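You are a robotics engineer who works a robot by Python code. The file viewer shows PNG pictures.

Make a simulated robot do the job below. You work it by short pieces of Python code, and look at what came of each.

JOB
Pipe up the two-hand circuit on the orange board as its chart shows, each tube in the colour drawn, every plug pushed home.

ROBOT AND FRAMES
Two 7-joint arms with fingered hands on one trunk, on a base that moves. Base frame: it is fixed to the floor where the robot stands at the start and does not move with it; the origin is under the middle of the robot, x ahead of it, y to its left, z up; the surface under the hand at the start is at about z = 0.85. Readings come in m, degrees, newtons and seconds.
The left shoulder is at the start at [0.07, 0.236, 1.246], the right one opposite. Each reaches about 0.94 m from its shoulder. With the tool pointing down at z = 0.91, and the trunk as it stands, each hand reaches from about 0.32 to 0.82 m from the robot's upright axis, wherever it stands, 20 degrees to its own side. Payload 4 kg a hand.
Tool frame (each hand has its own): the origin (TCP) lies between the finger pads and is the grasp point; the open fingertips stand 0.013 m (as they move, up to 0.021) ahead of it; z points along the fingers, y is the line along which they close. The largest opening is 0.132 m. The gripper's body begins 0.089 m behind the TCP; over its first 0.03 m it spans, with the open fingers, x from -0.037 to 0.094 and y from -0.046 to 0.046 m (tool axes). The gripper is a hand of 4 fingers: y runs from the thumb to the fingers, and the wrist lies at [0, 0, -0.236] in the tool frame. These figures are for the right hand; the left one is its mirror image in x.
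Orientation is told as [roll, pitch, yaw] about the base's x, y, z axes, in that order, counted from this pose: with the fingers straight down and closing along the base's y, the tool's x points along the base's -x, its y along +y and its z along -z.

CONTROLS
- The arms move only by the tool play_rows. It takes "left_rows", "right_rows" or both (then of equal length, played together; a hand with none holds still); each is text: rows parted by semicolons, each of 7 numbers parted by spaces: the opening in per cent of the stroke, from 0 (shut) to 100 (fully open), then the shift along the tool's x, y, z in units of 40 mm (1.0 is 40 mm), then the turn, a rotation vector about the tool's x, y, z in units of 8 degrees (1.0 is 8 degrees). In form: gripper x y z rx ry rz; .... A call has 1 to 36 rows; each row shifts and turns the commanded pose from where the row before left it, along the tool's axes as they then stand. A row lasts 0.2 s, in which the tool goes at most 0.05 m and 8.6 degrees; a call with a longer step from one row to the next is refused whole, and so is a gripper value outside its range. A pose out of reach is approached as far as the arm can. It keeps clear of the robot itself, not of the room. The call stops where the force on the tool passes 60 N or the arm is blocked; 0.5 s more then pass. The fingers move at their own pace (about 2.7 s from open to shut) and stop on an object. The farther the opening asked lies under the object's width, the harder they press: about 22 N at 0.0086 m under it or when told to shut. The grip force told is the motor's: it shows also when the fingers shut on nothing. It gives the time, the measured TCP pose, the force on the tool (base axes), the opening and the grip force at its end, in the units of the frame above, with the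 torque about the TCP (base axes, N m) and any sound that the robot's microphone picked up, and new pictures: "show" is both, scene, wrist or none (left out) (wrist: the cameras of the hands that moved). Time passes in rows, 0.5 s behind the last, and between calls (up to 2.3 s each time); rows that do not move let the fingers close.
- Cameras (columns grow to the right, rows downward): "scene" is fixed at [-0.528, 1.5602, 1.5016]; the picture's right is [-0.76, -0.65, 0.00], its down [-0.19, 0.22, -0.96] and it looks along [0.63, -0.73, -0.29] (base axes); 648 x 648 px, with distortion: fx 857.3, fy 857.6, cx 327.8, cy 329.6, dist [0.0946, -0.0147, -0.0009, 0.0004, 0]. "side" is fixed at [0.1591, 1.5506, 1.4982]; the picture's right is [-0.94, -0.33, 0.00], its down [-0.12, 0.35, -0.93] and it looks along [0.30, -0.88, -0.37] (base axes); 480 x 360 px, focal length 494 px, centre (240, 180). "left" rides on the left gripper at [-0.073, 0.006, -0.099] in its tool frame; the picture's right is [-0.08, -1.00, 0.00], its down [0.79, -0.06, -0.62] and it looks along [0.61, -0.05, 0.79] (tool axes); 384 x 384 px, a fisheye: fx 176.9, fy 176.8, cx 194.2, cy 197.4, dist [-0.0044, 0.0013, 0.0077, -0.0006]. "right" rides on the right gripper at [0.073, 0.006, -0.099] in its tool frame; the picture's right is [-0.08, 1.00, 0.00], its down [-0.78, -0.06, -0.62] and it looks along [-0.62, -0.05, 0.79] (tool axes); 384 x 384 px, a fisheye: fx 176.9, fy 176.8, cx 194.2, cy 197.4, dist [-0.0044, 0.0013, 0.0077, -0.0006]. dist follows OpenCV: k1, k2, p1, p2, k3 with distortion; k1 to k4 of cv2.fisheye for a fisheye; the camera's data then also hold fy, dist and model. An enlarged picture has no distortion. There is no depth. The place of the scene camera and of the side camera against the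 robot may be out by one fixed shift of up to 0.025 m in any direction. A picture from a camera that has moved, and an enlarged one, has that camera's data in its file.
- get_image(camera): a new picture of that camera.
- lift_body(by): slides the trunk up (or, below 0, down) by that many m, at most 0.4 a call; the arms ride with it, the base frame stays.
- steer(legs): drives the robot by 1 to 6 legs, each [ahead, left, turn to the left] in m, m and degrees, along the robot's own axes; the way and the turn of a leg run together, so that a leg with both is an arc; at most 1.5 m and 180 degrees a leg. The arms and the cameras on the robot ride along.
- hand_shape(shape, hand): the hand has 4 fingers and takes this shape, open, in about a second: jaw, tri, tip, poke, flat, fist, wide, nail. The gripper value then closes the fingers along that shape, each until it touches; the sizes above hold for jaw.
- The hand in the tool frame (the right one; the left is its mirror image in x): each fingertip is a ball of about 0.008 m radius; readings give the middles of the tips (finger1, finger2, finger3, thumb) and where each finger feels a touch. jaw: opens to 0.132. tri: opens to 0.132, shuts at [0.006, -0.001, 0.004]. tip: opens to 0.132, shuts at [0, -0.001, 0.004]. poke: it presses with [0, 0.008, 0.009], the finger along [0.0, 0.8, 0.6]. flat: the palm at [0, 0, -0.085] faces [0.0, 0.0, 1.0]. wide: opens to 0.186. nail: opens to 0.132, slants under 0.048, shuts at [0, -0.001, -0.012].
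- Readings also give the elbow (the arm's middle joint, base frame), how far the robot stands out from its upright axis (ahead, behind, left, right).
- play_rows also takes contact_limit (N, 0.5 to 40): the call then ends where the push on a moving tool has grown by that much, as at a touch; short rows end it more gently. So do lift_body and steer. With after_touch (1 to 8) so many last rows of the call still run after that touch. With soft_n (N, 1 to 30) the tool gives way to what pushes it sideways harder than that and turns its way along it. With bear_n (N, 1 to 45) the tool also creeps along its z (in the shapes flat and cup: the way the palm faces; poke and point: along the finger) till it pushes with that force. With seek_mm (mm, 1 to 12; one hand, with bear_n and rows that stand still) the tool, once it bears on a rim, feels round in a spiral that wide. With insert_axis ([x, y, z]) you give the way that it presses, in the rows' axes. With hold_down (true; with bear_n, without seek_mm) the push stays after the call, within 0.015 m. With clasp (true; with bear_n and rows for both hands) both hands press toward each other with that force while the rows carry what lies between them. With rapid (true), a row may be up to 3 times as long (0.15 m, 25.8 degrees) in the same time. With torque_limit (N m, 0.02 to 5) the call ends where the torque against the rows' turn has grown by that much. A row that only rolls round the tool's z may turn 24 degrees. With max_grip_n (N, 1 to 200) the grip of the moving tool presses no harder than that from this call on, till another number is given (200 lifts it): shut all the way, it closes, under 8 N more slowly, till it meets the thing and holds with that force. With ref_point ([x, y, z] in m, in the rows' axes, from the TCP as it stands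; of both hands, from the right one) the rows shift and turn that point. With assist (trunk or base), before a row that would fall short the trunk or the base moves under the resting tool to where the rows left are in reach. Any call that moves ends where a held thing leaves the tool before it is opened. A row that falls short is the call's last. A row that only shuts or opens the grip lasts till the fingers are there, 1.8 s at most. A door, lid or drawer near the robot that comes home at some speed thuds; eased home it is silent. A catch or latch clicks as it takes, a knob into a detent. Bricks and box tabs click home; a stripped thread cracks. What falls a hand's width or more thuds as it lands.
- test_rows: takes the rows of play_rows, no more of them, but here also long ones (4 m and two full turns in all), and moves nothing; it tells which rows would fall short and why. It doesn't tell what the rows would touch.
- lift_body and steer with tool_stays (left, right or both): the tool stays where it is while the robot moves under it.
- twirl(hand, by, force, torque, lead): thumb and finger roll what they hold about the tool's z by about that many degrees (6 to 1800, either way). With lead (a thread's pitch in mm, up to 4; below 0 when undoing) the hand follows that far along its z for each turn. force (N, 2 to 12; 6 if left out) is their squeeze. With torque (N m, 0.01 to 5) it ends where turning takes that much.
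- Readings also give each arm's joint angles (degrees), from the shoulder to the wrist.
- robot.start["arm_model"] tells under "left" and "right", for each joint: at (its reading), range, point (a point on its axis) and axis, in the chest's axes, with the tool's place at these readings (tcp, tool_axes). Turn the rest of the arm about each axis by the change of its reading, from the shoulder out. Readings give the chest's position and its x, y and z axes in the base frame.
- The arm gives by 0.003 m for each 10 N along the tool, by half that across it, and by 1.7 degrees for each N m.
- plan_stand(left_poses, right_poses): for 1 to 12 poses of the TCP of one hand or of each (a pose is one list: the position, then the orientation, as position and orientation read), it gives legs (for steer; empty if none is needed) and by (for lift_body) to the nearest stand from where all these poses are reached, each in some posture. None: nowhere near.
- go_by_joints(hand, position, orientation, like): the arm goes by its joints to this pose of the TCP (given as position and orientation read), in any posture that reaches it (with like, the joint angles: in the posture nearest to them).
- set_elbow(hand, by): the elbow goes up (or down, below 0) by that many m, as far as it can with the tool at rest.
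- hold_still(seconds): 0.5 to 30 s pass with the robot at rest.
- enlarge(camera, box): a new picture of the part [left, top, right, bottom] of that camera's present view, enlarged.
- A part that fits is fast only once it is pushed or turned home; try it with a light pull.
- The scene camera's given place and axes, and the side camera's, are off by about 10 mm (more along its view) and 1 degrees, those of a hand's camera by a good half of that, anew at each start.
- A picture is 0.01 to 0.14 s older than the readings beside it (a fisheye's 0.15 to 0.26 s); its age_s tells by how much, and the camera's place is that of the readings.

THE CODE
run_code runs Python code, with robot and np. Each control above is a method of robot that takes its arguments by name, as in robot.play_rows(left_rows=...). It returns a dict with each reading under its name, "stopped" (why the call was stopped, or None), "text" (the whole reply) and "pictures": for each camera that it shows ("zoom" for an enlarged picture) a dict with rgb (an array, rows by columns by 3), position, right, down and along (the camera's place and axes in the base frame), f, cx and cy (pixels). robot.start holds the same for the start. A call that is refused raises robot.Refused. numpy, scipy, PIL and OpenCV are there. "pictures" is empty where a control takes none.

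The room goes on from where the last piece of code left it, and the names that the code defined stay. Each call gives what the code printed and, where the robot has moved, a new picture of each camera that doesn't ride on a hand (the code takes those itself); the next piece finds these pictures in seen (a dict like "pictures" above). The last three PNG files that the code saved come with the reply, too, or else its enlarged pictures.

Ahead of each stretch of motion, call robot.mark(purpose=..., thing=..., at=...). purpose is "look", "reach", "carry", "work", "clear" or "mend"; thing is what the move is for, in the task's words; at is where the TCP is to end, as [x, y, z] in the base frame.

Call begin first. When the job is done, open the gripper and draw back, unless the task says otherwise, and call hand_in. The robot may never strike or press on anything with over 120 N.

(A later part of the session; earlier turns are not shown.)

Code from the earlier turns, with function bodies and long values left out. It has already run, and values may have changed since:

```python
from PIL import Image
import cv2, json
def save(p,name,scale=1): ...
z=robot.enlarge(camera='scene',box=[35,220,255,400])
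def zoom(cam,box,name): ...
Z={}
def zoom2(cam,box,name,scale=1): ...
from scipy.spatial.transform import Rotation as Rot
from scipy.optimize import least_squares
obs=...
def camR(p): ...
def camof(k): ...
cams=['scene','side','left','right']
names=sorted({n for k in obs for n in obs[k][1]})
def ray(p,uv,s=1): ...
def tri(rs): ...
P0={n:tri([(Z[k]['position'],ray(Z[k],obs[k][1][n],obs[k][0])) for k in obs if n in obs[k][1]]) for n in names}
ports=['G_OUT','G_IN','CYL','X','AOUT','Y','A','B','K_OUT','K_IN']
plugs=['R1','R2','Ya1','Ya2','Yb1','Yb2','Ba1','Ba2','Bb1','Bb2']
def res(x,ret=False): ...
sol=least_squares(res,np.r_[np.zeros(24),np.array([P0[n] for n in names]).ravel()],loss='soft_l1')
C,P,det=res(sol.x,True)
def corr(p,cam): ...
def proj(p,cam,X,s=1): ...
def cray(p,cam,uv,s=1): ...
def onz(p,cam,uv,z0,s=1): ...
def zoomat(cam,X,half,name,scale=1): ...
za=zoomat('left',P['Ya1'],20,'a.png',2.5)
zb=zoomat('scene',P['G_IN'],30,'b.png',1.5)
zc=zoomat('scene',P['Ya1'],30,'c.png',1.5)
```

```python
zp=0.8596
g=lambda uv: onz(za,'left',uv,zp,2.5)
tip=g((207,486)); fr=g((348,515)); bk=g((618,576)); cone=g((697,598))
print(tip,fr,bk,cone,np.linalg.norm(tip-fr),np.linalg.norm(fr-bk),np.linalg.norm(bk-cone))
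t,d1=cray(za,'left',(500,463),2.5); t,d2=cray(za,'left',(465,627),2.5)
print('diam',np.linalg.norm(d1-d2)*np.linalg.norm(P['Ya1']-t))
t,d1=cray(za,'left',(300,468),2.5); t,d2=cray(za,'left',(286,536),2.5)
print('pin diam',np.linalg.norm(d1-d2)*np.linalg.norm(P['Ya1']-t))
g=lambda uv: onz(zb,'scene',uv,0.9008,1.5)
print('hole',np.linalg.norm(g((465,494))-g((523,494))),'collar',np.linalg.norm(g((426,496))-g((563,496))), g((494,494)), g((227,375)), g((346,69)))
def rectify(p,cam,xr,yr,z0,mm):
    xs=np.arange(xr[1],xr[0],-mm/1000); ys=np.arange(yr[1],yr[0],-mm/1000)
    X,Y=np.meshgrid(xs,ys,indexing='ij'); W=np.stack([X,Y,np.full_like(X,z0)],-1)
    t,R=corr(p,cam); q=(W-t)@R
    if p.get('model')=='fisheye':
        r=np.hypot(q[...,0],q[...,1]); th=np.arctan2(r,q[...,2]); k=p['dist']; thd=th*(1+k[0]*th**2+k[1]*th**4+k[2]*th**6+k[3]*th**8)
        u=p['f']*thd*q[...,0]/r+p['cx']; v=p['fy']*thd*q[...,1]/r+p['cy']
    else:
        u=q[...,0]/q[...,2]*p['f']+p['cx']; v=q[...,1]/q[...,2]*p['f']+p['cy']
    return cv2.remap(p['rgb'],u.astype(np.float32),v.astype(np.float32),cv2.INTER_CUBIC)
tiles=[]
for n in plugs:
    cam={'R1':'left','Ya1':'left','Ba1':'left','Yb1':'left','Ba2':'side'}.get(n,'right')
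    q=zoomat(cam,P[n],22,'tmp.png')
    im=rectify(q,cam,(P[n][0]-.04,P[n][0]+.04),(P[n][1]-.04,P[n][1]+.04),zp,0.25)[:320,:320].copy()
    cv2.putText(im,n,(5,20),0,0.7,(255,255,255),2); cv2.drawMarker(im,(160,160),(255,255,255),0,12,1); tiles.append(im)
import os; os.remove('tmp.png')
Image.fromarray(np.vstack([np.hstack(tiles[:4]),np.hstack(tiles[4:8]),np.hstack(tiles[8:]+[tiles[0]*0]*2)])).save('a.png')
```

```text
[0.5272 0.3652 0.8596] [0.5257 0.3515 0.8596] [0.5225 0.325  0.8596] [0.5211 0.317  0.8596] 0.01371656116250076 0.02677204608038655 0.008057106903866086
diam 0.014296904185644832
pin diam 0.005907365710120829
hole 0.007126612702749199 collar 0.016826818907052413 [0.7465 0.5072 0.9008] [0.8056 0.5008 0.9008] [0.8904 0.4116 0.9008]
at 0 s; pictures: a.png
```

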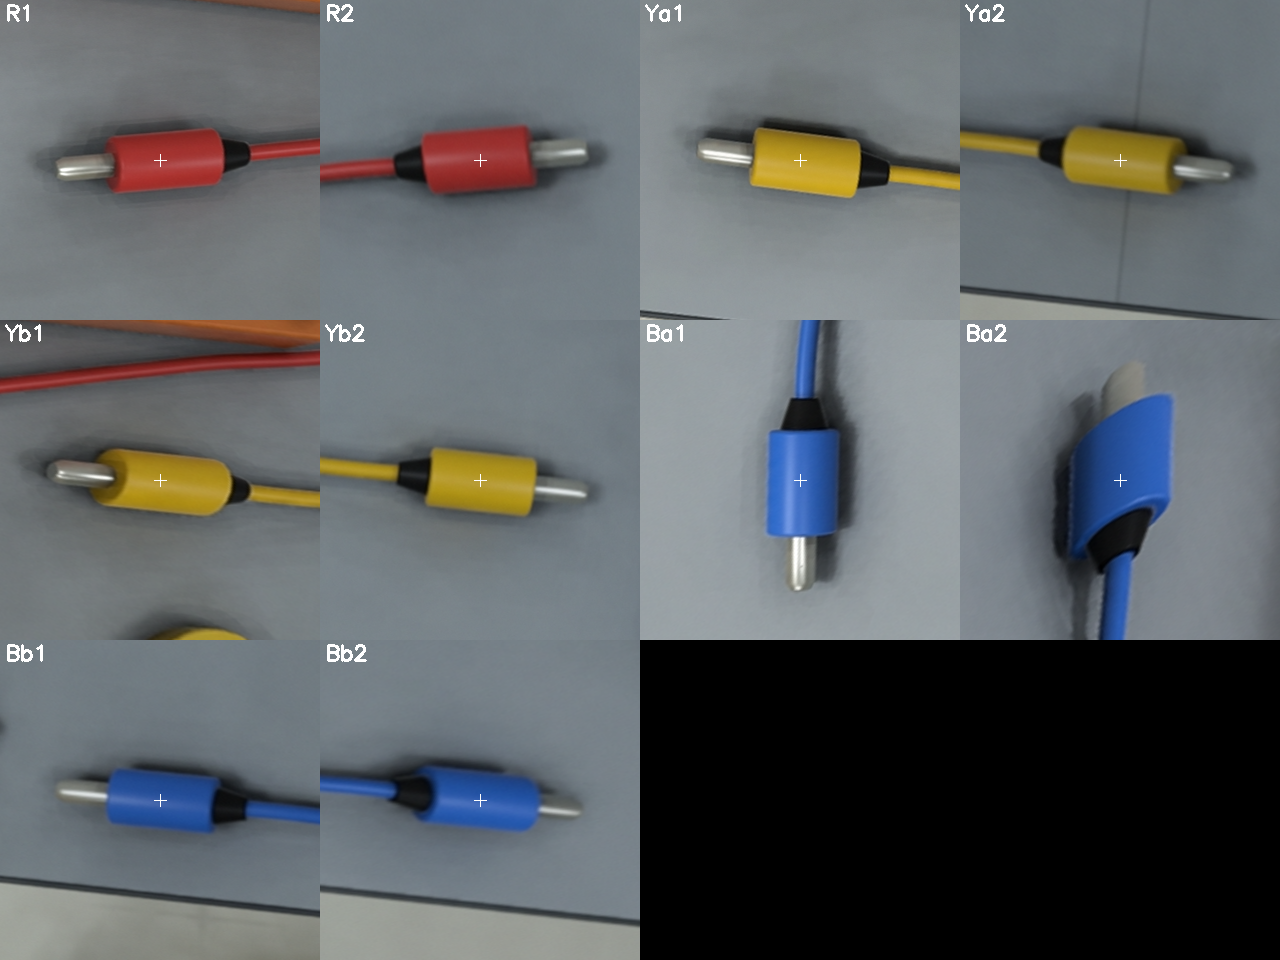

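```python
za=zoom2('scene',[255,190,365,310],'a.png',1.4)
zb=zoom2('side',[215,80,295,165],'b.png',2)
AM=robot.start['arm_model']
def fk(hand,q,full=False):
    m=AM[hand]; R=np.eye(3); t=np.zeros(3); pts=[];axs=[]
    for i in range(7):
        a=np.array(m['axis'][i]); a=a/np.linalg.norm(a); p=np.array(m['point'][i])
        pts.append(R@p+t); axs.append(R@a)
        Ri=Rot.from_rotvec(a*np.radians(q[i]-m['at'][i])).as_matrix()
        t=R@(p-Ri@p)+t; R=R@Ri
    T=np.array(m['tool_axes']).T
    out=(R@np.array(m['tcp'])+t, R@T)
    return out+(np.array(pts),np.array(axs)) if full else out
R0=np.diag([-1.,1,-1])
def ori2R(o): return Rot.from_euler('xyz',o,degrees=True).as_matrix()@R0
def R2ori(R): return Rot.from_matrix(R@R0.T).as_euler('xyz',degrees=True)
chest=np.array(robot.start['chest position']); CA=np.array(robot.start['chest axes']).T
for h in ('left','right'):
    p,R,pts,axs=fk(h,AM[h]['at'],True); print(h,CA@p+chest,CA.T@p+chest,robot.start[h+'_position']); print(pts)
    print(np.linalg.norm(pts[3]-pts[1]),np.linalg.norm(pts[5]-pts[3]))
```

```text
left [0.5114 0.3617 1.1043] [0.5124 0.3619 1.1083] [0.5168, 0.3622, 1.1027]
[[0.0656 0.1615 0.0006]
 [0.0656 0.2347 0.0007]
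 [0.1029 0.2924 0.0791]
 [0.2191 0.4188 0.2541]
 [0.467  0.3272 0.1558]
 [0.5075 0.3608 0.0976]
 [0.5079 0.3608 0.0426]]
0.3488074253796785 0.33321285989589294
right [ 0.5476 -0.1709  1.167 ] [ 0.5482 -0.1709  1.1706] [0.5525, -0.1694, 1.1657]
[[ 0.0656 -0.163   0.0004]
 [ 0.0656 -0.2363  0.0004]
 [ 0.1333 -0.2782  0.0677]
 [ 0.3097 -0.3508  0.2216]
 [ 0.5011 -0.1438  0.2197]
 [ 0.5435 -0.1719  0.16  ]
 [ 0.5439 -0.1719  0.105 ]]
0.3487470429982167 0.3007693634664276
at 0 s; pictures: a.png, b.png
```

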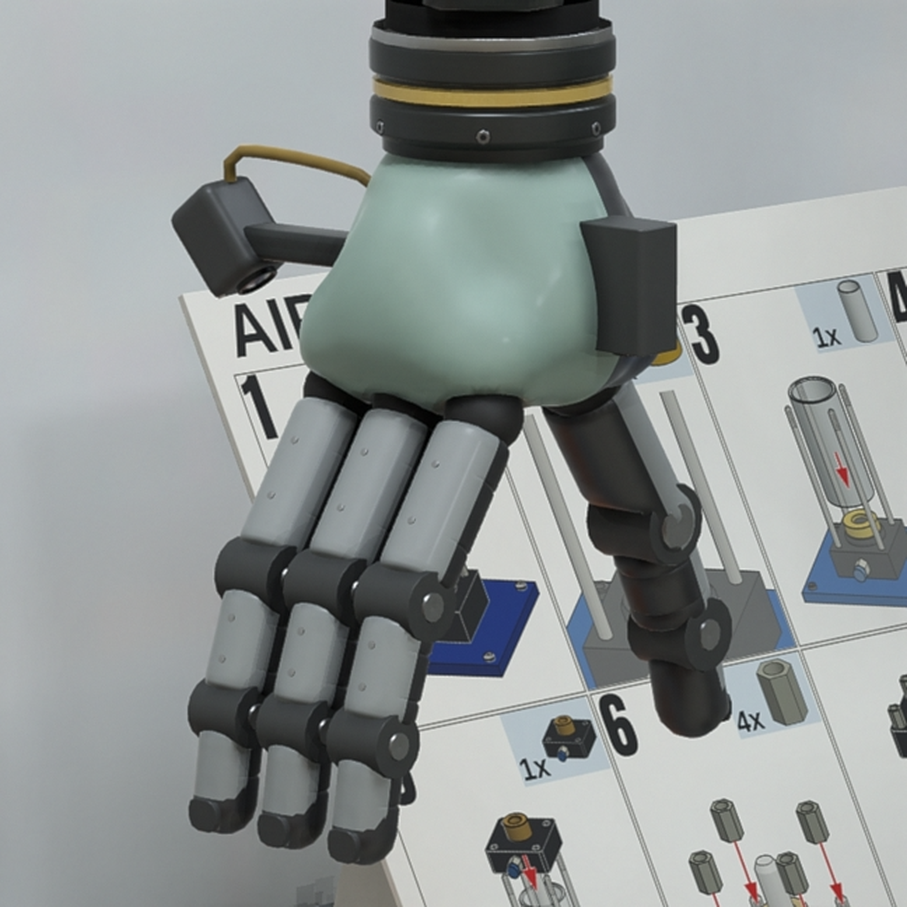

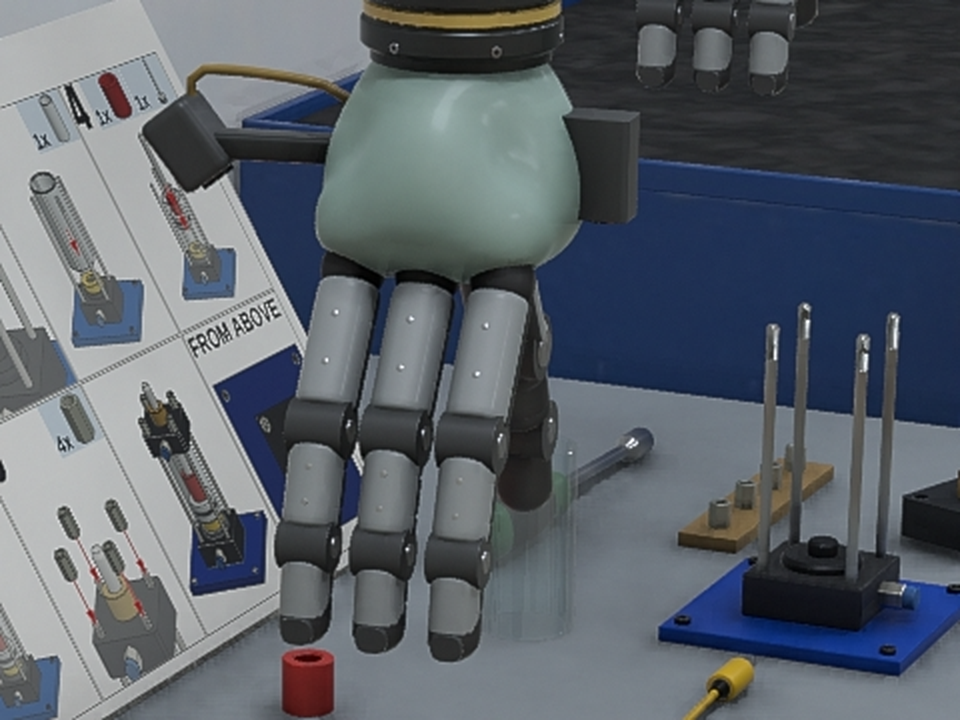

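```python
def ik(hand,p,R,q0,chest=chest,it=150,wnull=0.15):
    rg=np.array(AM[hand]['range']); lo,hi=rg[:,0]+1,rg[:,1]-1
    q=np.clip(np.array(q0,float),lo,hi); pc=np.array(p)-chest
    mid=(lo+hi)/2; half=(hi-lo)/2
    for k in range(it):
        pp,RR,pts,axs=fk(hand,q,True)
        e=np.r_[pc-pp,0.3*Rot.from_matrix(R@RR.T).as_rotvec()]
        J=np.vstack([np.cross(axs,pp-pts).T,0.3*axs.T])
        Jp=J.T@np.linalg.inv(J@J.T+1e-4*np.eye(6))
        g=-((q-mid)/half)**5*wnull*(k<it-15)
        dq=Jp@e+(np.eye(7)-Jp@J)@g
        dq=dq*min(1,0.25/(np.abs(dq).max()+1e-9))
        q=np.clip(q+np.degrees(dq),lo,hi)
    pp,RR=fk(hand,q); err=np.linalg.norm(np.r_[pc-pp,0.3*Rot.from_matrix(R@RR.T).as_rotvec()])
    return q,err,np.min(np.minimum(q-rg[:,0],rg[:,1]-q))
def frame(hand,z,camdir):
    z=np.array(z,float); z/=np.linalg.norm(z); c=np.array(camdir,float); c-=z*(c@z); c/=np.linalg.norm(c)
    x=c if hand=='right' else -c
    return np.array([x,np.cross(z,x),z]).T
def hdir(az): return np.array([np.cos(np.radians(az)),np.sin(np.radians(az)),0])
UP=np.array([0,0,1.])
def Rpick(hand,az,al):
    a=np.radians(al); return frame(hand,np.cos(a)*hdir(az)-np.sin(a)*UP,UP)
def Rins(hand,az,al):
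    a=np.radians(al); return frame(hand,np.sin(a)*hdir(az)-np.cos(a)*UP,-UP)
rng=np.random.default_rng(0)
def best(hand,p,R,ch=chest,n=4):
    rg=np.array(AM[hand]['range']); out=[]
    seeds=[AM[hand]['at'],[40,40,0,80,0,0,0],[60,60,-60,80,0,0,90],[60,60,60,80,0,0,-90]]
    for q0 in seeds[:n]:
        q,e,m=ik(hand,p,R,q0,ch,it=70); out.append((e>0.002,e if e>0.002 else -m,q,e,m))
    out.sort(key=lambda a:a[:2]); return out[0][2:]
import time; t0=time.time()
ch=chest+np.array([0.08,0.2,0])
for h in ('left','right'):
    for az in (-135,-90,-45,0,45,90,135):
        q,e,m=best(h,[0.58,0.2,0.86],Rpick(h,az,35),ch); print(h,'pick',az,q.round(0),round(e,3),round(m))
    for az in (-135,-90,-45,0,45,90,135):
        q,e,m=best(h,[0.8,0.3,0.92],Rins(h,az,35),ch); print(h,'ins',az,q.round(0),round(e,3),round(m))
print(time.time()-t0)
```

```text
left pick -135 [  83.   11. -118.   53.  -59.   66.   95.] 0.0 25
left pick -90 [ 46.  40. -61.  96. -53.   9. 129.] 0.0 31
left pick -45 [  7.  31. -35. 121. -32. -42. 134.] 0.0 23
left pick 0 [ -8.  -9. -49. 114.  68. -39.  55.] 0.0 14
left pick 45 [  3. -22. -39.  79.  83.  -8.  71.] 0.149 1
left pick 90 [103. -22. 146.  83.  34.  64.  80.] 0.453 1
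left pick 135 [ 74. -22. 146.  22. -34. 114.  41.] 0.213 1
left ins -135 [  79.   -4.   27.    3.    0. -104.  139.] 0.047 1
left ins -90 [  91.   14. -117.   37.  -51.   51.  -49.] 0.0 30
left ins -45 [ 81.  34. -88.  77. -51.  -4.  -5.] 0.0 33
left ins 0 [ 37.   3. -17.  85. -45. -84. -28.] 0.0 26
left ins 45 [  50.    2.  -46.   69.    5. -101.  -15.] 0.0 14
left ins 90 [ 77. -21. -37.   4.   0. -95.  24.] 0.01 2
left ins 135 [  76.  -17.  -23.    7.    0. -108.   60.] 0.07 5
right pick -135 [ 74. -22. 146.  22. -34. 114.  41.] 0.213 1
right pick -90 [ 115.  -22. -146.   54.  -53.   75.   -2.] 0.322 1
right pick -45 [  95.  -22. -138.   79.  -83.   -5.  -18.] 0.122 1
right pick 0 [ -8.  -9. -49. 114.  68. -39.  55.] 0.0 14
right pick 45 [  7.  31. -35. 121. -32. -42. 134.] 0.0 23
right pick 90 [ 49.  42. -67.  97. -49.  11. 132.] 0.0 35
right pick 135 [  83.   11. -118.   54.  -59.   66.   95.] 0.0 25
right ins -135 [  77.  -22.  -21.    3.    0. -107.   74.] 0.19 1
right ins -90 [  69.  -19.  -42.   17.   -0. -109.   36.] 0.208 4
right ins -45 [ 67. -22. -49.  19.  11. -87.  -9.] 0.136 1
right ins 0 [ 77.  -8. -78.  50. -66. -45.  42.] 0.0 15
right ins 45 [ 81.   7. -88.  60. -52. -11.   2.] 0.0 30
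right ins 90 [  89.   -9. -129.   25.  -29.   55.  -19.] 0.0 14
right ins 135 [  73.  -22.   27.   17.    0. -103.  152.] 0.079 1
5.519599914550781
at 0 s; pictures: none, as the robot has not moved
```

```python
robot.mark(purpose='reach',thing='tube plugs (fingertip pinch)',at=list(robot.start['right_position']))
r=robot.hand_shape(shape='tip',hand='right')
robot.mark(purpose='reach',thing='tube plugs (fingertip pinch)',at=list(robot.start['left_position']))
r=robot.hand_shape(shape='tip',hand='left')
print(r['text']); last=r
za=zoom2('scene',[235,190,365,320],'a.png',1.4)
zb=zoom2('side',[200,80,300,175],'b.png',2)
save(robot.get_image(camera='left')['pictures']['left'],'c.png',2)
```

```text
t: 1.8
left_position: [0.5165, 0.3622, 1.1026]
left_orientation: [-0.1, 0.1, -0.1]
left_force: [0.9, 0.0, 0.1]
left_wrist_torque: [0.02, 0.0, 0.01]
left_width: 0.1319
left_finger_force: 0.1
left_shape: tip
left_fingertips: [[-0.0233, 0.0999, -0.0103], [-0.0001, 0.0735, 0.0048], [0.0227, 0.0997, -0.0103], [-0.0001, -0.0757, 0.0028]]
left_joint angles: [-25.6, 146.4, 17.9, 103.7, -54.7, 41.9, -129.8]
left_elbow: [0.2241, 0.4186, 1.4957]
right_position: [0.5524, -0.1691, 1.1655]
right_orientation: [-0.1, 0.1, 0.0]
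right_force: [0.2, -0.3, -0.2]
right_wrist_torque: [0.0, 0.0, 0.0]
right_width: 0.132
right_finger_force: 0.1
right_shape: tip
right_fingertips: [[0.0225, 0.1017, -0.0114], [-0.0007, 0.0739, 0.0041], [-0.0226, 0.1021, -0.0099], [0.0008, -0.0755, 0.0042]]
right_joint angles: [134.6, 23.6, -119.3, 88.2, -83.7, 40.2, 56.2]
right_elbow: [0.3136, -0.3486, 1.466]
trunk travel left (down, up): [-0.725, 0.215]
robot x, y, heading: [0.0023, 0.0011, -0.2]
stands out: [0.617, 0.288, 0.501, 0.43]
chest position: [0.0029, 0.0009, 1.2451]
chest axes: [[1.0, 0.0, -0.0035], [0.0, 1.0, -0.0006], [0.0035, 0.0006, 1.0]]
at 2 s; pictures: scene, side, a.png, b.png, c.png
```

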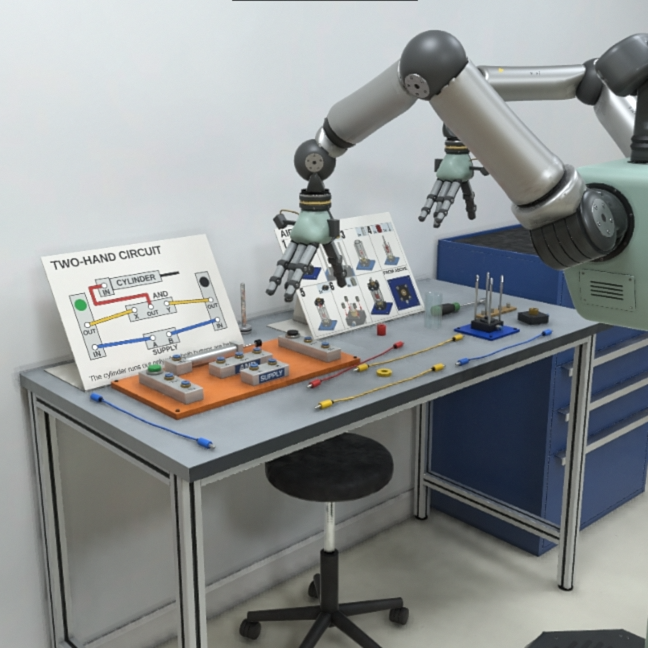

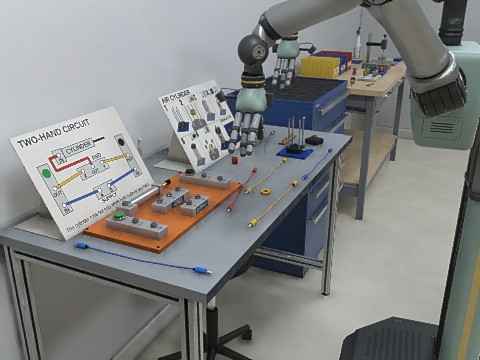

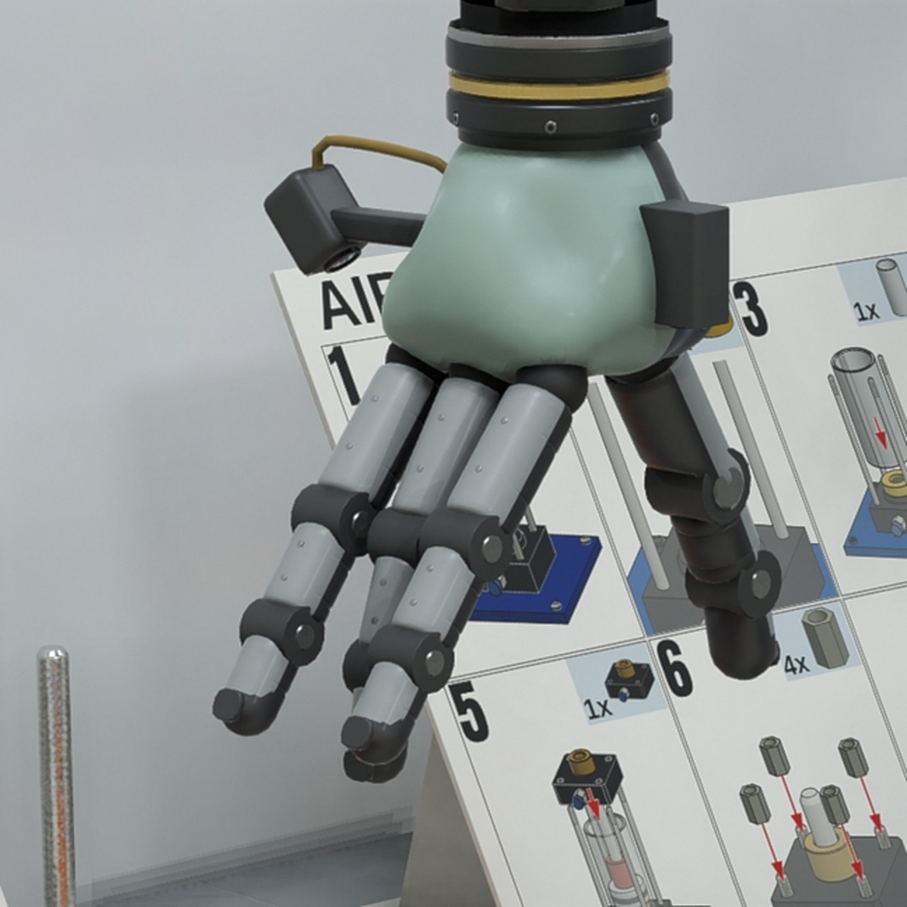

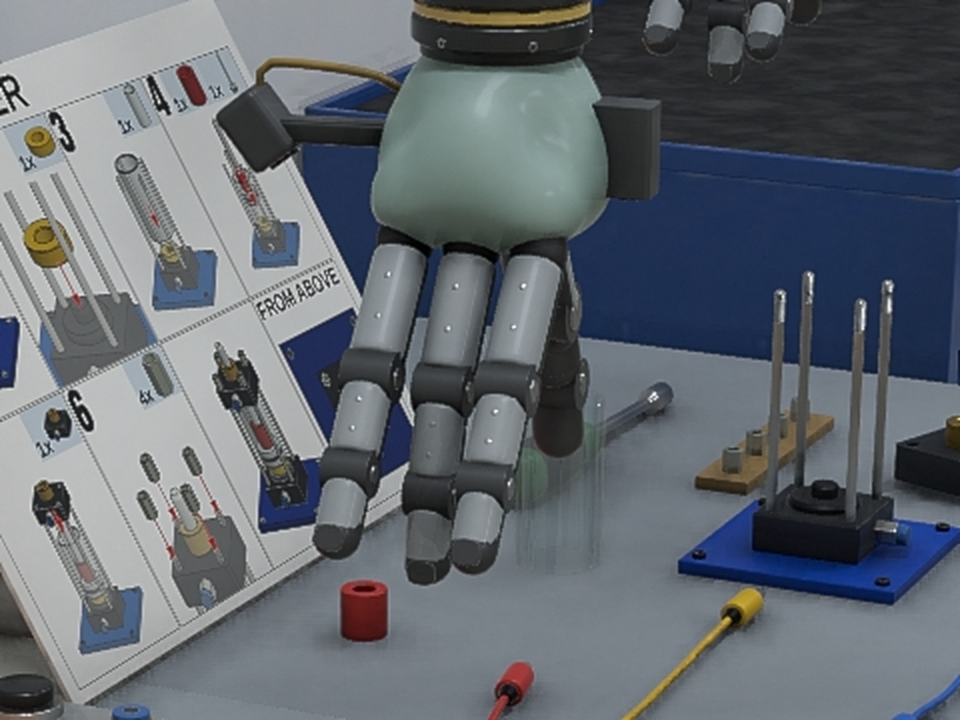

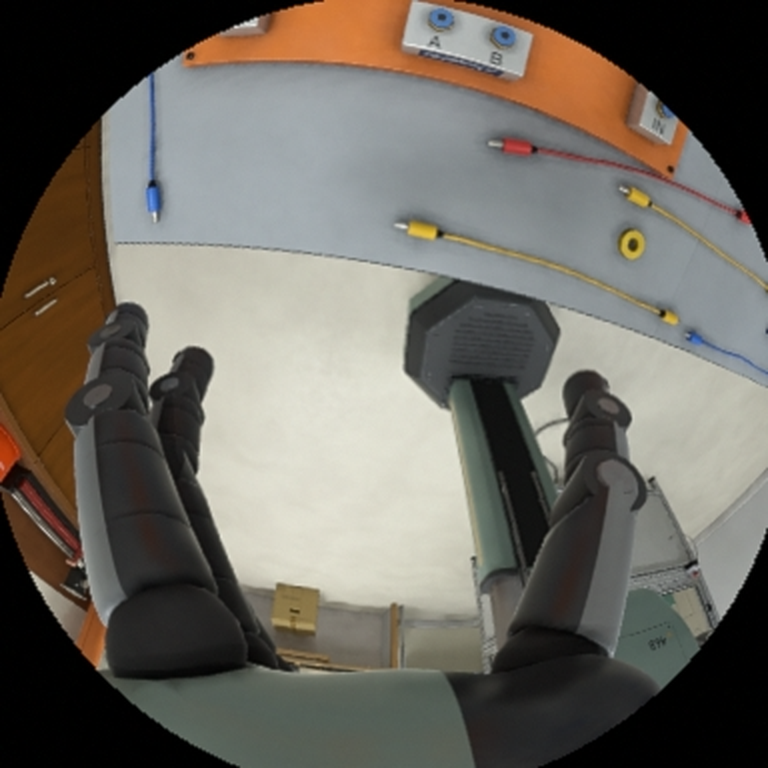

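```python
zt=0.852
print('K blk top',[onz(Z['sc_b2'],'scene',uv,0.890) for uv in [(246,209),(474,288),(535,272)]])
print('SUP top',[onz(Z['sc_b2'],'scene',uv,0.890) for uv in [(72,372),(128,393),(296,345)]])
print('AND top',[onz(Z['sc_b1'],'scene',uv,0.890) for uv in [(501,243),(551,268)]],onz(Z['sc_b2'],'scene',(220,295),0.89))
print('G top',[onz(Z['sc_b1'],'scene',uv,0.890) for uv in [(179,285),(390,385),(475,360)]])
print('G bottom',[onz(Z['sc_b1'],'scene',uv,0.864) for uv in [(393,437),(477,414)]])
print('CYLblk',[onz(Z['sc_b1'],'scene',uv,0.890) for uv in [(297,231),(350,256),(421,237)]])
T=lambda a,ua,b,ub,sa=1,sb=1: tri([cray(Z[a],camof(a),ua,sa),cray(Z[b],camof(b),ub,sb)])
print('green',T('sc_b1',(250,262),'si_b',(112,204)),'black',T('sc_b2',(313,192),'si_b',(309,83)))
print('bush',onz(Z['sc_t1'],'scene',(400,65),zt),T('sc_t1',(400,24),'r2',(107,670),1,2))
print('glass',onz(Z['sc_t2'],'scene',(58,288),zt),T('sc_t2',(62,145),'si_t',(303,-5),1,1.5))
for a,b in [((248,66),(441,716)),((294,55),(345,714)),((310,78),(412,616)),((355,66),(308,609))]: print('rod',T('sc_t2',a,'r3',b,1,2))
print('plate',[onz(Z['r3'],'right',uv,0.86,2) for uv in [(358,477),(570,485),(594,689)]])
print('cap',onz(Z['r3'],'right',(168,537),0.88,2))
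print('chart bottom',onz(Z['sc_0'],'scene',(146,560),zt),'edge',onz(Z['l2'],'left',(441,636),zt,2),onz(Z['r3'],'right',(0,236),zt,2))
sc=seen['scene']; si=seen['side']
def rayd(p,cam,uv):
    t,R=corr(p,cam)
    if p.get('model')=='radial':
        n=cv2.undistortPoints(np.array([[uv]],float),np.array([[p['f'],0,p['cx']],[0,p['fy'],p['cy']],[0,0,1]]),p['dist']).ravel()
    else: n=np.array([(uv[0]-p['cx'])/p['f'],(uv[1]-p['cy'])/p['f']])
    d=R@np.r_[n,1]; return t,d/np.linalg.norm(d)
print('chart top L',tri([rayd(sc,'scene',(41,257)),rayd(si,'side',(9,138))]),'top R',tri([rayd(sc,'scene',(205,234)),rayd(si,'side',(113,106))]))
t,d=rayd(sc,'scene',(330,620)); print('stool',t+d*(0.08-t[2])/d[2])
t,d=rayd(sc,'scene',(243,330)); print('piston',t+d*(zt-t[2])/d[2])
t,d=rayd(sc,'scene',(316,341)); print('chart2 bl',t+d*(zt-t[2])/d[2])
t,d=rayd(sc,'scene',(424,311)); print('chart2 br',t+d*(zt-t[2])/d[2])
za=zoom2('scene',[220,400,648,648],'a.png',1.4)
```

```text
K blk top [array([0.8538, 0.1311, 0.89  ]), array([0.6789, 0.1529, 0.89  ]), array([0.6729, 0.1139, 0.89  ])]
SUP top [array([0.7357, 0.3674, 0.89  ]), array([0.6961, 0.3706, 0.89  ]), array([0.6851, 0.2723, 0.89  ])]
AND top [array([0.825 , 0.3768, 0.89  ]), array([0.7809, 0.3856, 0.89  ])] [0.7639 0.2423 0.89  ]
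G top [array([0.8899, 0.5126, 0.89  ]), array([0.7196, 0.5327, 0.89  ]), array([0.7155, 0.4889, 0.89  ])]
G bottom [array([0.7243, 0.5285, 0.864 ]), array([0.7179, 0.487 , 0.864 ])]
CYLblk [array([0.9105, 0.4285, 0.89  ]), array([0.8634, 0.4355, 0.89  ]), array([0.8598, 0.3957, 0.89  ])]
green [0.8576 0.4967 0.9047] black [0.8175 0.1187 0.9047]
bush [ 0.7494 -0.14    0.852 ] [ 0.7458 -0.137   0.8758]
glass [ 0.6883 -0.2825  0.852 ] [ 0.7103 -0.3155  0.9387]
rod [ 0.5809 -0.3152  1.0012]
rod [ 0.5764 -0.359   1.0012]
rod [ 0.5371 -0.3104  1.0019]
rod [ 0.531  -0.3512  1.003 ]
plate [array([ 0.4929, -0.387 ,  0.86  ]), array([ 0.5056, -0.2693,  0.86  ]), array([ 0.6215, -0.2821,  0.86  ])]
cap [ 0.5111 -0.4965  0.88  ]
chart bottom [0.971  0.5902 0.852 ] edge [0.5184 0.6941 0.852 ] [ 0.3879 -0.5173  0.852 ]
chart top L [1.1107 0.5784 1.1144] top R [1.0657 0.164  1.1138]
stool [0.7823 0.0196 0.08  ]
piston [1.0415 0.069  0.852 ]
chart2 bl [0.8354 0.0155 0.852 ]
chart2 br [ 0.7955 -0.3972  0.852 ]
at 2 s; pictures: a.png
```

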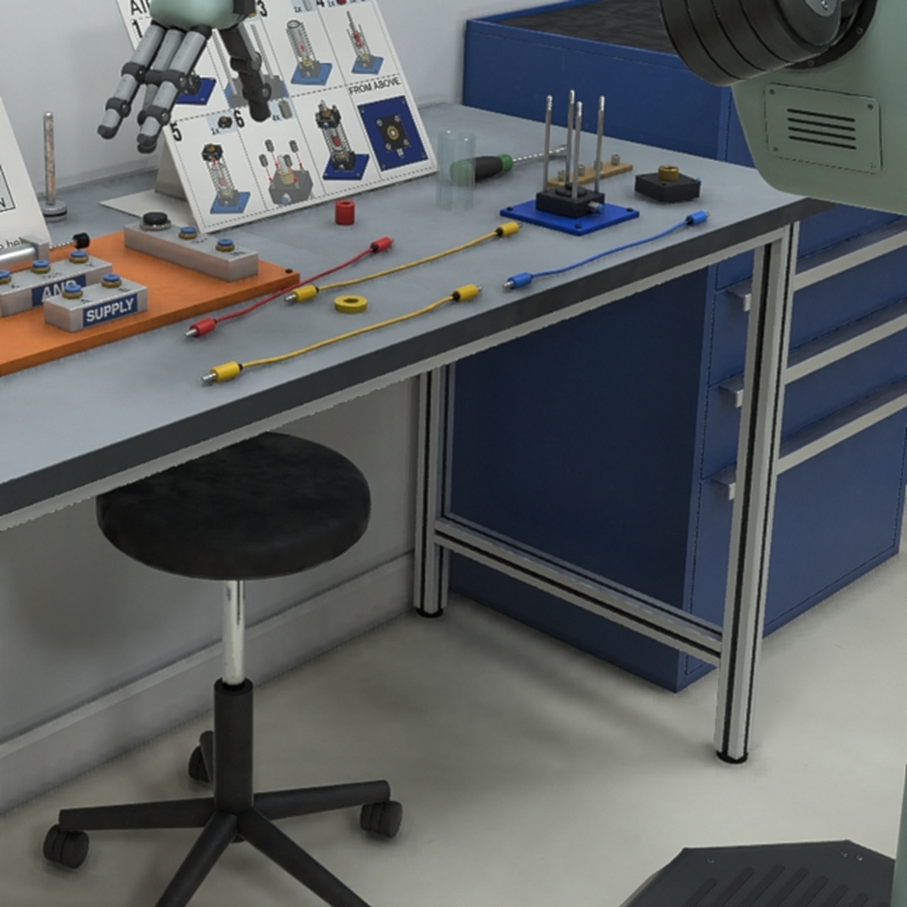

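```python
def seg(a,b,r0,r1,n): return [np.r_[np.array(a)*(1-s)+np.array(b)*s,r0*(1-s)+r1*s] for s in np.linspace(0,1,n)]
def spheres(hand,w):
    S=[];lab=[]
    for sg in (1,-1):
        y=sg*(w/2+0.008)-0.001; pip=(0,sg*(0.033+w*0.3),-0.042)
        a=[np.r_[0,y,0.0045,0.008],np.r_[0,y,-0.006,0.008]]; S+=a; lab+=['tip']*2
        a=seg((0,y,-0.018),pip,0.012,0.013,3)+seg(pip,(0,sg*0.03,-0.085),0.012,0.012,4); S+=a; lab+=['act']*len(a)
    for x in (0.023,-0.023):
        a=seg((x,0.03,-0.085),(x,0.085,-0.027),0.012,0.012,7)+[np.r_[x,0.101,-0.0105,0.0085]]; S+=a; lab+=['idle']*len(a)
    for x in (-0.02,0.02):
        for y in (-0.026,0,0.026):
            for zz in (-0.103,-0.125): S.append(np.r_[x,y,zz,0.021]); lab.append('palm')
    S+=[np.r_[0.08,0.006,-0.108,0.019],np.r_[0.088,0.006,-0.12,0.019],np.r_[0.055,0.006,-0.112,0.01]]; lab+=['cam']*3
    S+=[np.r_[-0.045,0.005,-0.11,0.017],np.r_[-0.045,0.005,-0.128,0.017]]; lab+=['back']*2
    a=seg((0,0,-0.15),(0,0,-0.236),0.035,0.047,4); S+=a; lab+=['wrist']*4
    S=np.array(S)
    if hand=='left': S[:,0]*=-1
    return S,np.array(lab)
bx=np.array([0.994,-0.1096,0]); by=np.array([0.1096,0.994,0]); B0=np.array([0.6525,0.0868,0])
toB=lambda X:np.stack([(X-B0)@bx,(X-B0)@by,X[...,2]],-1)
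for n in ports: print(n,toB(P[n]))
boxes={'board':([-0.01,-0.01,0.8],[0.241,0.49,0.864]),'K':([0.017,0.029,0.8],[0.196,0.071,0.89]),'G':([0.017,0.407,0.8],[0.192,0.45,0.89]),
 'SUP':([0.011,0.188,0.8],[0.054,0.288,0.89]),'AND':([0.093,0.166,0.8],[0.14,0.312,0.89]),'CYLb':([0.172,0.12,0.8],[0.22,0.37,0.893]),
 'chart':([0.275,0.1,0.8],[0.5,0.54,0.9]),'chart_b':([0.31,0.1,0.8],[0.5,0.54,0.98]),'chart_c':([0.35,0.1,0.8],[0.5,0.54,1.12]),
 'chart2':([0.19,-0.47,0.8],[0.4,-0.05,0.92]),'chart2b':([0.22,-0.47,0.8],[0.4,-0.05,1.0]),'chart2c':([0.26,-0.47,0.8],[0.4,-0.05,1.12]),
 'plate':([-0.108,-0.49,0.8],[0.012,-0.368,0.862])}
cyls={n:(P[n][:2],0.011,0.9008) for n in ports}
cyls.update(green=([0.8576,0.4967],0.017,0.905),black=([0.8175,0.1187],0.017,0.905),bush=([0.747,-0.139],0.013,0.877),glass=([0.69,-0.285],0.025,0.945),ring=([0.556,0.103],0.018,0.861),
  rods=([0.556,-0.334],0.036,1.003),capb=([0.556,-0.334],0.045,0.89),cap=([0.511,-0.497],0.045,0.885),piston=([1.04,0.069],0.02,0.98))
plugged=[]
def clear(hand,p,R,w,skip=(),extra=(),table=True):
    S,lab=spheres(hand,w); X=S[:,:3]@R.T+p; r=S[:,3]; out=[]
    XB=toB(X)
    for n,(lo,hi) in boxes.items():
        d=np.maximum(np.array(lo)-XB,XB-np.array(hi)); d=np.linalg.norm(np.maximum(d,0),axis=1)+np.minimum(d.max(1),0)-r; i=d.argmin(); out.append((d[i],n,lab[i]))
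    cc=dict(cyls)
    for n in list(plugged)+list(extra): cc['plug'+n]=(P[n][:2],0.008,0.94)
    for n,(c,rad,top) in cc.items():
        if n in skip: continue
        d=np.stack([np.linalg.norm(X[:,:2]-c,axis=1)-rad,X[:,2]-top],1); d=np.linalg.norm(np.maximum(d,0),axis=1)+np.minimum(d.max(1),0)-r; i=d.argmin(); out.append((d[i],n,lab[i]))
    if table:
        m=lab!='tip'; d=(X[:,2]-r-zt)[m]; i=d.argmin(); out.append((d[i],'table',lab[m][i]))
    out.sort(key=lambda a:a[0]); return [(round(a*1000,1),b,str(c)) for a,b,c in out[:3]]
AZ=dict(R1=94.8,R2=-85.3,Ya1=82.7,Ya2=-97.3,Yb1=83.8,Yb2=-96,Ba1=179,Ba2=-5,Bb1=84.2,Bb2=-95.8)
def pickpose(hand,c,az,al,roll,back=0.002,dz=0.001):
    R=Rpick(hand,az,al); u=hdir(az)
    Rr=Rot.from_rotvec(u*np.radians(roll)).as_matrix()
    if (Rr@R)[2,1]<0: Rr=Rr.T
    R=Rr@R
    return np.array(c)-u*back+UP*dz-R@np.array([0,-0.001,0.0035]),R
for h,n in [('right','R1'),('left','R2'),('right','Ya1'),('left','Ya2'),('right','Yb1'),('left','Yb2'),('right','Bb1'),('left','Ba2')]:
    for al,roll in [(38,6),(38,9),(42,9)]:
        p,R=pickpose(h,P[n],AZ[n],al,roll); print(h,n,al,roll,clear(h,p,R,0.03))
def inspose(hand,port,az,al,h=0.015):
    R=Rins(hand,az,al); return P[port]+UP*h-R@np.array([0,-0.001,0.0035]),R
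seq=[('right','AOUT'),('left','CYL'),('right','X'),('left','G_OUT'),('right','K_OUT'),('left','Y'),('right','A'),('left','G_IN'),('right','K_IN'),('left','B')]
done=[]
for h,n in seq:
    for az in (0,20,40,60):
        a=az if h=='right' else -az
        p,R=inspose(h,n,a,38); print(h,n,a,clear(h,p,R,0.028,skip=[n],extra=done,table=False))
    done.append(n)
```

```text
G_OUT [0.1054 0.4296 0.9009]
G_IN [0.046  0.4293 0.9008]
CYL [0.1996 0.3502 0.9008]
X [0.1208 0.2893 0.9008]
AOUT [0.1219 0.2385 0.9006]
Y [0.1201 0.1909 0.901 ]
A [0.0366 0.2641 0.9008]
B [0.0357 0.2142 0.9008]
K_OUT [0.107  0.0496 0.9009]
K_IN [0.0466 0.05   0.9012]
right R1 38 6 [(np.float64(-10.5), 'board', 'idle'), (np.float64(-0.5), 'SUP', 'idle'), (np.float64(1.5), 'table', 'idle')]
right R1 38 9 [(np.float64(-5.2), 'board', 'idle'), (np.float64(4.6), 'SUP', 'idle'), (np.float64(5.6), 'B', 'idle')]
right R1 42 9 [(np.float64(-3.4), 'board', 'idle'), (np.float64(3.7), 'B', 'idle'), (np.float64(4.3), 'SUP', 'idle')]
left R2 38 6 [(np.float64(1.2), 'table', 'idle'), (np.float64(30.5), 'board', 'back'), (np.float64(51.2), 'bush', 'idle')]
left R2 38 9 [(np.float64(5.9), 'table', 'act'), (np.float64(30.8), 'board', 'back'), (np.float64(52.8), 'K', 'back')]
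left R2 42 9 [(np.float64(7.1), 'table', 'act'), (np.float64(38.4), 'board', 'back'), (np.float64(51.2), 'bush', 'idle')]
right Ya1 38 6 [(np.float64(1.4), 'table', 'idle'), (np.float64(34.6), 'board', 'idle'), (np.float64(55.6), 'SUP', 'idle')]
right Ya1 38 9 [(np.float64(6.1), 'table', 'act'), (np.float64(34.9), 'board', 'idle'), (np.float64(55.8), 'SUP', 'idle')]
right Ya1 42 9 [(np.float64(7.3), 'table', 'act'), (np.float64(35.4), 'board', 'idle'), (np.float64(56.1), 'SUP', 'idle')]
left Ya2 38 6 [(np.float64(1.3), 'table', 'idle'), (np.float64(25.5), 'ring', 'idle'), (np.float64(72.5), 'board', 'idle')]
left Ya2 38 9 [(np.float64(6.1), 'table', 'act'), (np.float64(27.8), 'ring', 'idle'), (np.float64(73.5), 'board', 'idle')]
left Ya2 42 9 [(np.float64(7.2), 'table', 'act'), (np.float64(31.7), 'ring', 'idle'), (np.float64(74.2), 'board', 'idle')]
right Yb1 38 6 [(np.float64(-10.7), 'board', 'idle'), (np.float64(0.0), 'K', 'idle'), (np.float64(1.3), 'table', 'idle')]
right Yb1 38 9 [(np.float64(-5.3), 'board', 'idle'), (np.float64(0.3), 'ring', 'act'), (np.float64(4.9), 'K', 'idle')]
right Yb1 42 9 [(np.float64(-3.6), 'board', 'idle'), (np.float64(1.0), 'ring', 'act'), (np.float64(3.4), 'K_IN', 'idle')]
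left Yb2 38 6 [(np.float64(1.1), 'table', 'idle'), (np.float64(21.5), 'glass', 'idle'), (np.float64(45.6), 'plate', 'tip')]
left Yb2 38 9 [(np.float64(5.9), 'table', 'act'), (np.float64(22.4), 'glass', 'idle'), (np.float64(45.6), 'plate', 'tip')]
left Yb2 42 9 [(np.float64(7.0), 'table', 'act'), (np.float64(20.8), 'glass', 'idle'), (np.float64(45.6), 'plate', 'tip')]
right Bb1 38 6 [(np.float64(0.9), 'table', 'idle'), (np.float64(65.6), 'rods', 'wrist'), (np.float64(78.3), 'plate', 'back')]
right Bb1 38 9 [(np.float64(5.7), 'table', 'act'), (np.float64(72.6), 'rods', 'wrist'), (np.float64(79.9), 'plate', 'back')]
right Bb1 42 9 [(np.float64(6.8), 'table', 'act'), (np.float64(79.9), 'rods', 'wrist'), (np.float64(87.2), 'plate', 'back')]
left Ba2 38 6 [(np.float64(1.2), 'table', 'idle'), (np.float64(12.7), 'board', 'act'), (np.float64(43.0), 'G', 'act')]
left Ba2 38 9 [(np.float64(6.0), 'table', 'act'), (np.float64(10.2), 'board', 'act'), (np.float64(41.9), 'G', 'act')]
left Ba2 42 9 [(np.float64(7.1), 'table', 'act'), (np.float64(11.9), 'board', 'act'), (np.float64(41.5), 'G', 'act')]
right AOUT 0 [(np.float64(12.7), 'Y', 'tip'), (np.float64(14.7), 'X', 'tip'), (np.float64(16.8), 'AND', 'tip')]
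right AOUT 20 [(np.float64(16.1), 'Y', 'tip'), (np.float64(16.8), 'AND', 'tip'), (np.float64(17.1), 'X', 'tip')]
right AOUT 40 [(np.float64(10.9), 'A', 'idle'), (np.float64(14.0), 'SUP', 'idle'), (np.float64(16.8), 'AND', 'tip')]
right AOUT 60 [(np.float64(6.8), 'A', 'idle'), (np.float64(13.9), 'SUP', 'idle'), (np.float64(16.8), 'AND', 'tip')]
left CYL 0 [(np.float64(11.2), 'CYLb', 'idle'), (np.float64(33.2), 'plugAOUT', 'idle'), (np.float64(35.3), 'G', 'tip')]
left CYL -20 [(np.float64(14.0), 'CYLb', 'tip'), (np.float64(16.0), 'AND', 'idle'), (np.float64(16.9), 'AOUT', 'idle')]
left CYL -40 [(np.float64(3.4), 'X', 'idle'), (np.float64(14.0), 'CYLb', 'tip'), (np.float64(14.2), 'AND', 'idle')]
left CYL -60 [(np.float64(13.3), 'X', 'idle'), (np.float64(14.0), 'CYLb', 'tip'), (np.float64(14.2), 'AND', 'idle')]
right X 0 [(np.float64(4.9), 'plugAOUT', 'act'), (np.float64(15.0), 'AOUT', 'tip'), (np.float64(17.0), 'AND', 'tip')]
right X 20 [(np.float64(-5.3), 'plugAOUT', 'act'), (np.float64(17.0), 'AND', 'tip'), (np.float64(17.9), 'AOUT', 'tip')]
right X 40 [(np.float64(-4.2), 'plugAOUT', 'act'), (np.float64(17.0), 'AND', 'tip'), (np.float64(23.5), 'AOUT', 'tip')]
right X 60 [(np.float64(6.9), 'plugAOUT', 'act'), (np.float64(17.0), 'AND', 'tip'), (np.float64(17.9), 'A', 'idle')]
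left G_OUT 0 [(np.float64(17.1), 'G', 'tip'), (np.float64(18.0), 'AND', 'idle'), (np.float64(23.8), 'plugX', 'idle')]
left G_OUT -20 [(np.float64(17.1), 'G', 'tip'), (np.float64(28.5), 'green', 'tip'), (np.float64(32.8), 'plugX', 'idle')]
left G_OUT -40 [(np.float64(17.1), 'G', 'tip'), (np.float64(21.3), 'green', 'tip'), (np.float64(29.7), 'G_IN', 'act')]
left G_OUT -60 [(np.float64(14.9), 'green', 'tip'), (np.float64(17.1), 'G', 'tip'), (np.float64(24.8), 'G_IN', 'idle')]
right K_OUT 0 [(np.float64(17.2), 'K', 'tip'), (np.float64(29.0), 'AND', 'idle'), (np.float64(31.4), 'black', 'tip')]
right K_OUT 20 [(np.float64(17.1), 'K', 'tip'), (np.float64(24.1), 'black', 'tip'), (np.float64(32.0), 'K_IN', 'act')]
right K_OUT 40 [(np.float64(17.1), 'K', 'tip'), (np.float64(17.2), 'black', 'tip'), (np.float64(27.3), 'K_IN', 'idle')]
right K_OUT 60 [(np.float64(12.0), 'black', 'tip'), (np.float64(17.1), 'K', 'tip'), (np.float64(21.4), 'K_IN', 'idle')]
left Y 0 [(np.float64(9.9), 'plugAOUT', 'tip'), (np.float64(12.7), 'AOUT', 'tip'), (np.float64(17.2), 'AND', 'tip')]
left Y -20 [(np.float64(-1.2), 'plugAOUT', 'act'), (np.float64(13.3), 'AOUT', 'tip'), (np.float64(17.2), 'AND', 'tip')]
left Y -40 [(np.float64(-9.2), 'plugAOUT', 'act'), (np.float64(17.1), 'AOUT', 'tip'), (np.float64(17.2), 'AND', 'tip')]
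left Y -60 [(np.float64(-3.4), 'plugAOUT', 'act'), (np.float64(17.2), 'AND', 'tip'), (np.float64(23.1), 'AOUT', 'act')]
right A 0 [(np.float64(14.4), 'B', 'tip'), (np.float64(17.0), 'SUP', 'tip'), (np.float64(40.2), 'board', 'idle')]
right A 20 [(np.float64(17.0), 'SUP', 'tip'), (np.float64(17.7), 'B', 'tip'), (np.float64(43.0), 'board', 'tip')]
right A 40 [(np.float64(17.0), 'SUP', 'tip'), (np.float64(23.4), 'B', 'act'), (np.float64(39.2), 'AND', 'tip')]
right A 60 [(np.float64(17.0), 'SUP', 'tip'), (np.float64(26.8), 'B', 'act'), (np.float64(35.8), 'AND', 'tip')]
left G_IN 0 [(np.float64(17.0), 'G', 'tip'), (np.float64(34.9), 'SUP', 'idle'), (np.float64(40.2), 'board', 'idle')]
left G_IN -20 [(np.float64(17.0), 'G', 'tip'), (np.float64(40.2), 'board', 'idle'), (np.float64(40.7), 'G_OUT', 'tip')]
left G_IN -40 [(np.float64(17.0), 'G', 'tip'), (np.float64(33.4), 'G_OUT', 'tip'), (np.float64(33.9), 'plugG_OUT', 'tip')]
left G_IN -60 [(np.float64(17.0), 'G', 'tip'), (np.float64(27.1), 'plugG_OUT', 'tip'), (np.float64(27.1), 'G_OUT', 'tip')]
right K_IN 0 [(np.float64(17.4), 'K', 'tip'), (np.float64(37.3), 'SUP', 'idle'), (np.float64(40.6), 'board', 'idle')]
right K_IN 20 [(np.float64(17.4), 'K', 'tip'), (np.float64(37.0), 'K_OUT', 'tip'), (np.float64(37.6), 'plugK_OUT', 'tip')]
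right K_IN 40 [(np.float64(17.4), 'K', 'tip'), (np.float64(30.3), 'K_OUT', 'tip'), (np.float64(30.4), 'plugK_OUT', 'tip')]
right K_IN 60 [(np.float64(17.4), 'K', 'tip'), (np.float64(24.8), 'plugK_OUT', 'tip'), (np.float64(25.2), 'K_OUT', 'tip')]
left B 0 [(np.float64(12.1), 'plugA', 'tip'), (np.float64(14.2), 'A', 'tip'), (np.float64(17.0), 'SUP', 'tip')]
left B -20 [(np.float64(-0.3), 'plugA', 'act'), (np.float64(15.0), 'A', 'tip'), (np.float64(17.0), 'SUP', 'tip')]
left B -40 [(np.float64(-7.5), 'plugA', 'act'), (np.float64(17.0), 'SUP', 'tip'), (np.float64(19.1), 'A', 'tip')]
left B -60 [(np.float64(-1.2), 'plugA', 'act'), (np.float64(17.0), 'SUP', 'tip'), (np.float64(24.0), 'A', 'act')]
at 2 s; pictures: none, as the robot has not moved
```

```python
AL=38
def reach(hand,p,R,base,q0=None,dzt=0):
    Rb=Rot.from_euler('z',base[2],degrees=True).as_matrix(); c=np.array([base[0],base[1],1.245+dzt])
    pl=Rb.T@(np.array(p)-c); Rl=Rb.T@R
    seeds=[[50,30,-60,90,-40,0,60],[70,10,-80,70,-50,-30,0]] if q0 is None else [q0]
    b=None
    for s in seeds:
        q,e,m=ik(hand,pl,Rl,s,np.zeros(3),it=45); sc_=m if e<0.002 else -e*1000
        if b is None or sc_>b[0]: b=(sc_,q)
        if sc_>12: break
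    return b
need={'pR2':('left',)+pickpose('left',P['R2'],AZ['R2'],AL,8),'CYL':('left',)+inspose('left','CYL',-15,AL),'AOUT':('right',)+inspose('right','AOUT',15,AL),
'pYb2':('left',)+pickpose('left',P['Yb2'],AZ['Yb2'],AL,8),'Y':('left',)+inspose('left','Y',-6,AL),'KO':('right',)+inspose('right','K_OUT',15,AL),
'pBb1':('right',)+pickpose('right',P['Bb1'],AZ['Bb1'],AL,8),'B':('left',)+inspose('left','B',-6,AL),'KI':('right',)+inspose('right','K_IN',15,AL),
'pYa1':('right',)+pickpose('right',P['Ya1'],AZ['Ya1'],AL,8),'X':('right',)+inspose('right','X',-4,AL),'GO':('left',)+inspose('left','G_OUT',-20,AL),
'pBa2':('left',)+pickpose('left',P['Ba2'],AZ['Ba2'],AL,8),'A':('right',)+inspose('right','A',0,AL),'GI':('left',)+inspose('left','G_IN',-20,AL)}
print(' '*22,*['%5s'%k for k in need])
for base in [(0.12,0.1,0),(0.16,0.1,0),(0.16,0.15,0),(0.16,0.15,-6),(0.16,0.2,-6),(0.16,0.1,10),(0.18,0.25,-6),(0.18,0.3,-6),(0.18,0.35,-6),(0.18,0.4,-6),(0.18,0.45,-6),(0.18,0.3,10)]:
    print('%-22s'%(base,),*['%5d'%reach(h,p,R,base)[0] for h,p,R in need.values()])
```

```text
pR2   CYL  AOUT  pYb2     Y    KO  pBb1     B    KI  pYa1     X    GO  pBa2     A    GI
(0.12, 0.1, 0)            29    35     8    18    23    19    14    20    16    29  -163    35    48   -29    37
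(0.16, 0.1, 0)            29    34    10    19    21    17     9    17    15    30  -110    36    46   -18    37
(0.16, 0.15, 0)           30    33    18    11    18    18    13    15    16    29    -2    35    47     6    32
(0.16, 0.15, -6)          31    33    10    17    17    20    16    13    17    32   -92    39    40    -3    28
(0.16, 0.2, -6)           28    31    18    10    15    21    21    12    18    27     1    36    43     7    24
(0.16, 0.1, 10)           27    34    14     9    23    15     6    20    13    28     4    34    47     9    35
(0.18, 0.25, -6)          22    29    18     2    13    22    25    12    19    20     7    29    44    13    18
(0.18, 0.3, -6)           15    27    20  -121    13    25    32    12    19    17     9    28    45    11    17
(0.18, 0.35, -6)           8    25    21  -286    12    27    40    11    18    15    11    27    43    12    17
(0.18, 0.4, -6)          -26    24    23  -398    10    30    45    10    19    14    12    24    42    13    19
(0.18, 0.45, -6)        -147    23    25  -395     8    33    13    12    21    15    13    22    41    13    18
(0.18, 0.3, 10)          -26    30    16  -316    14    17    30    14     6     7     9    30    38    10    28
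at 2 s; pictures: none, as the robot has not moved
```

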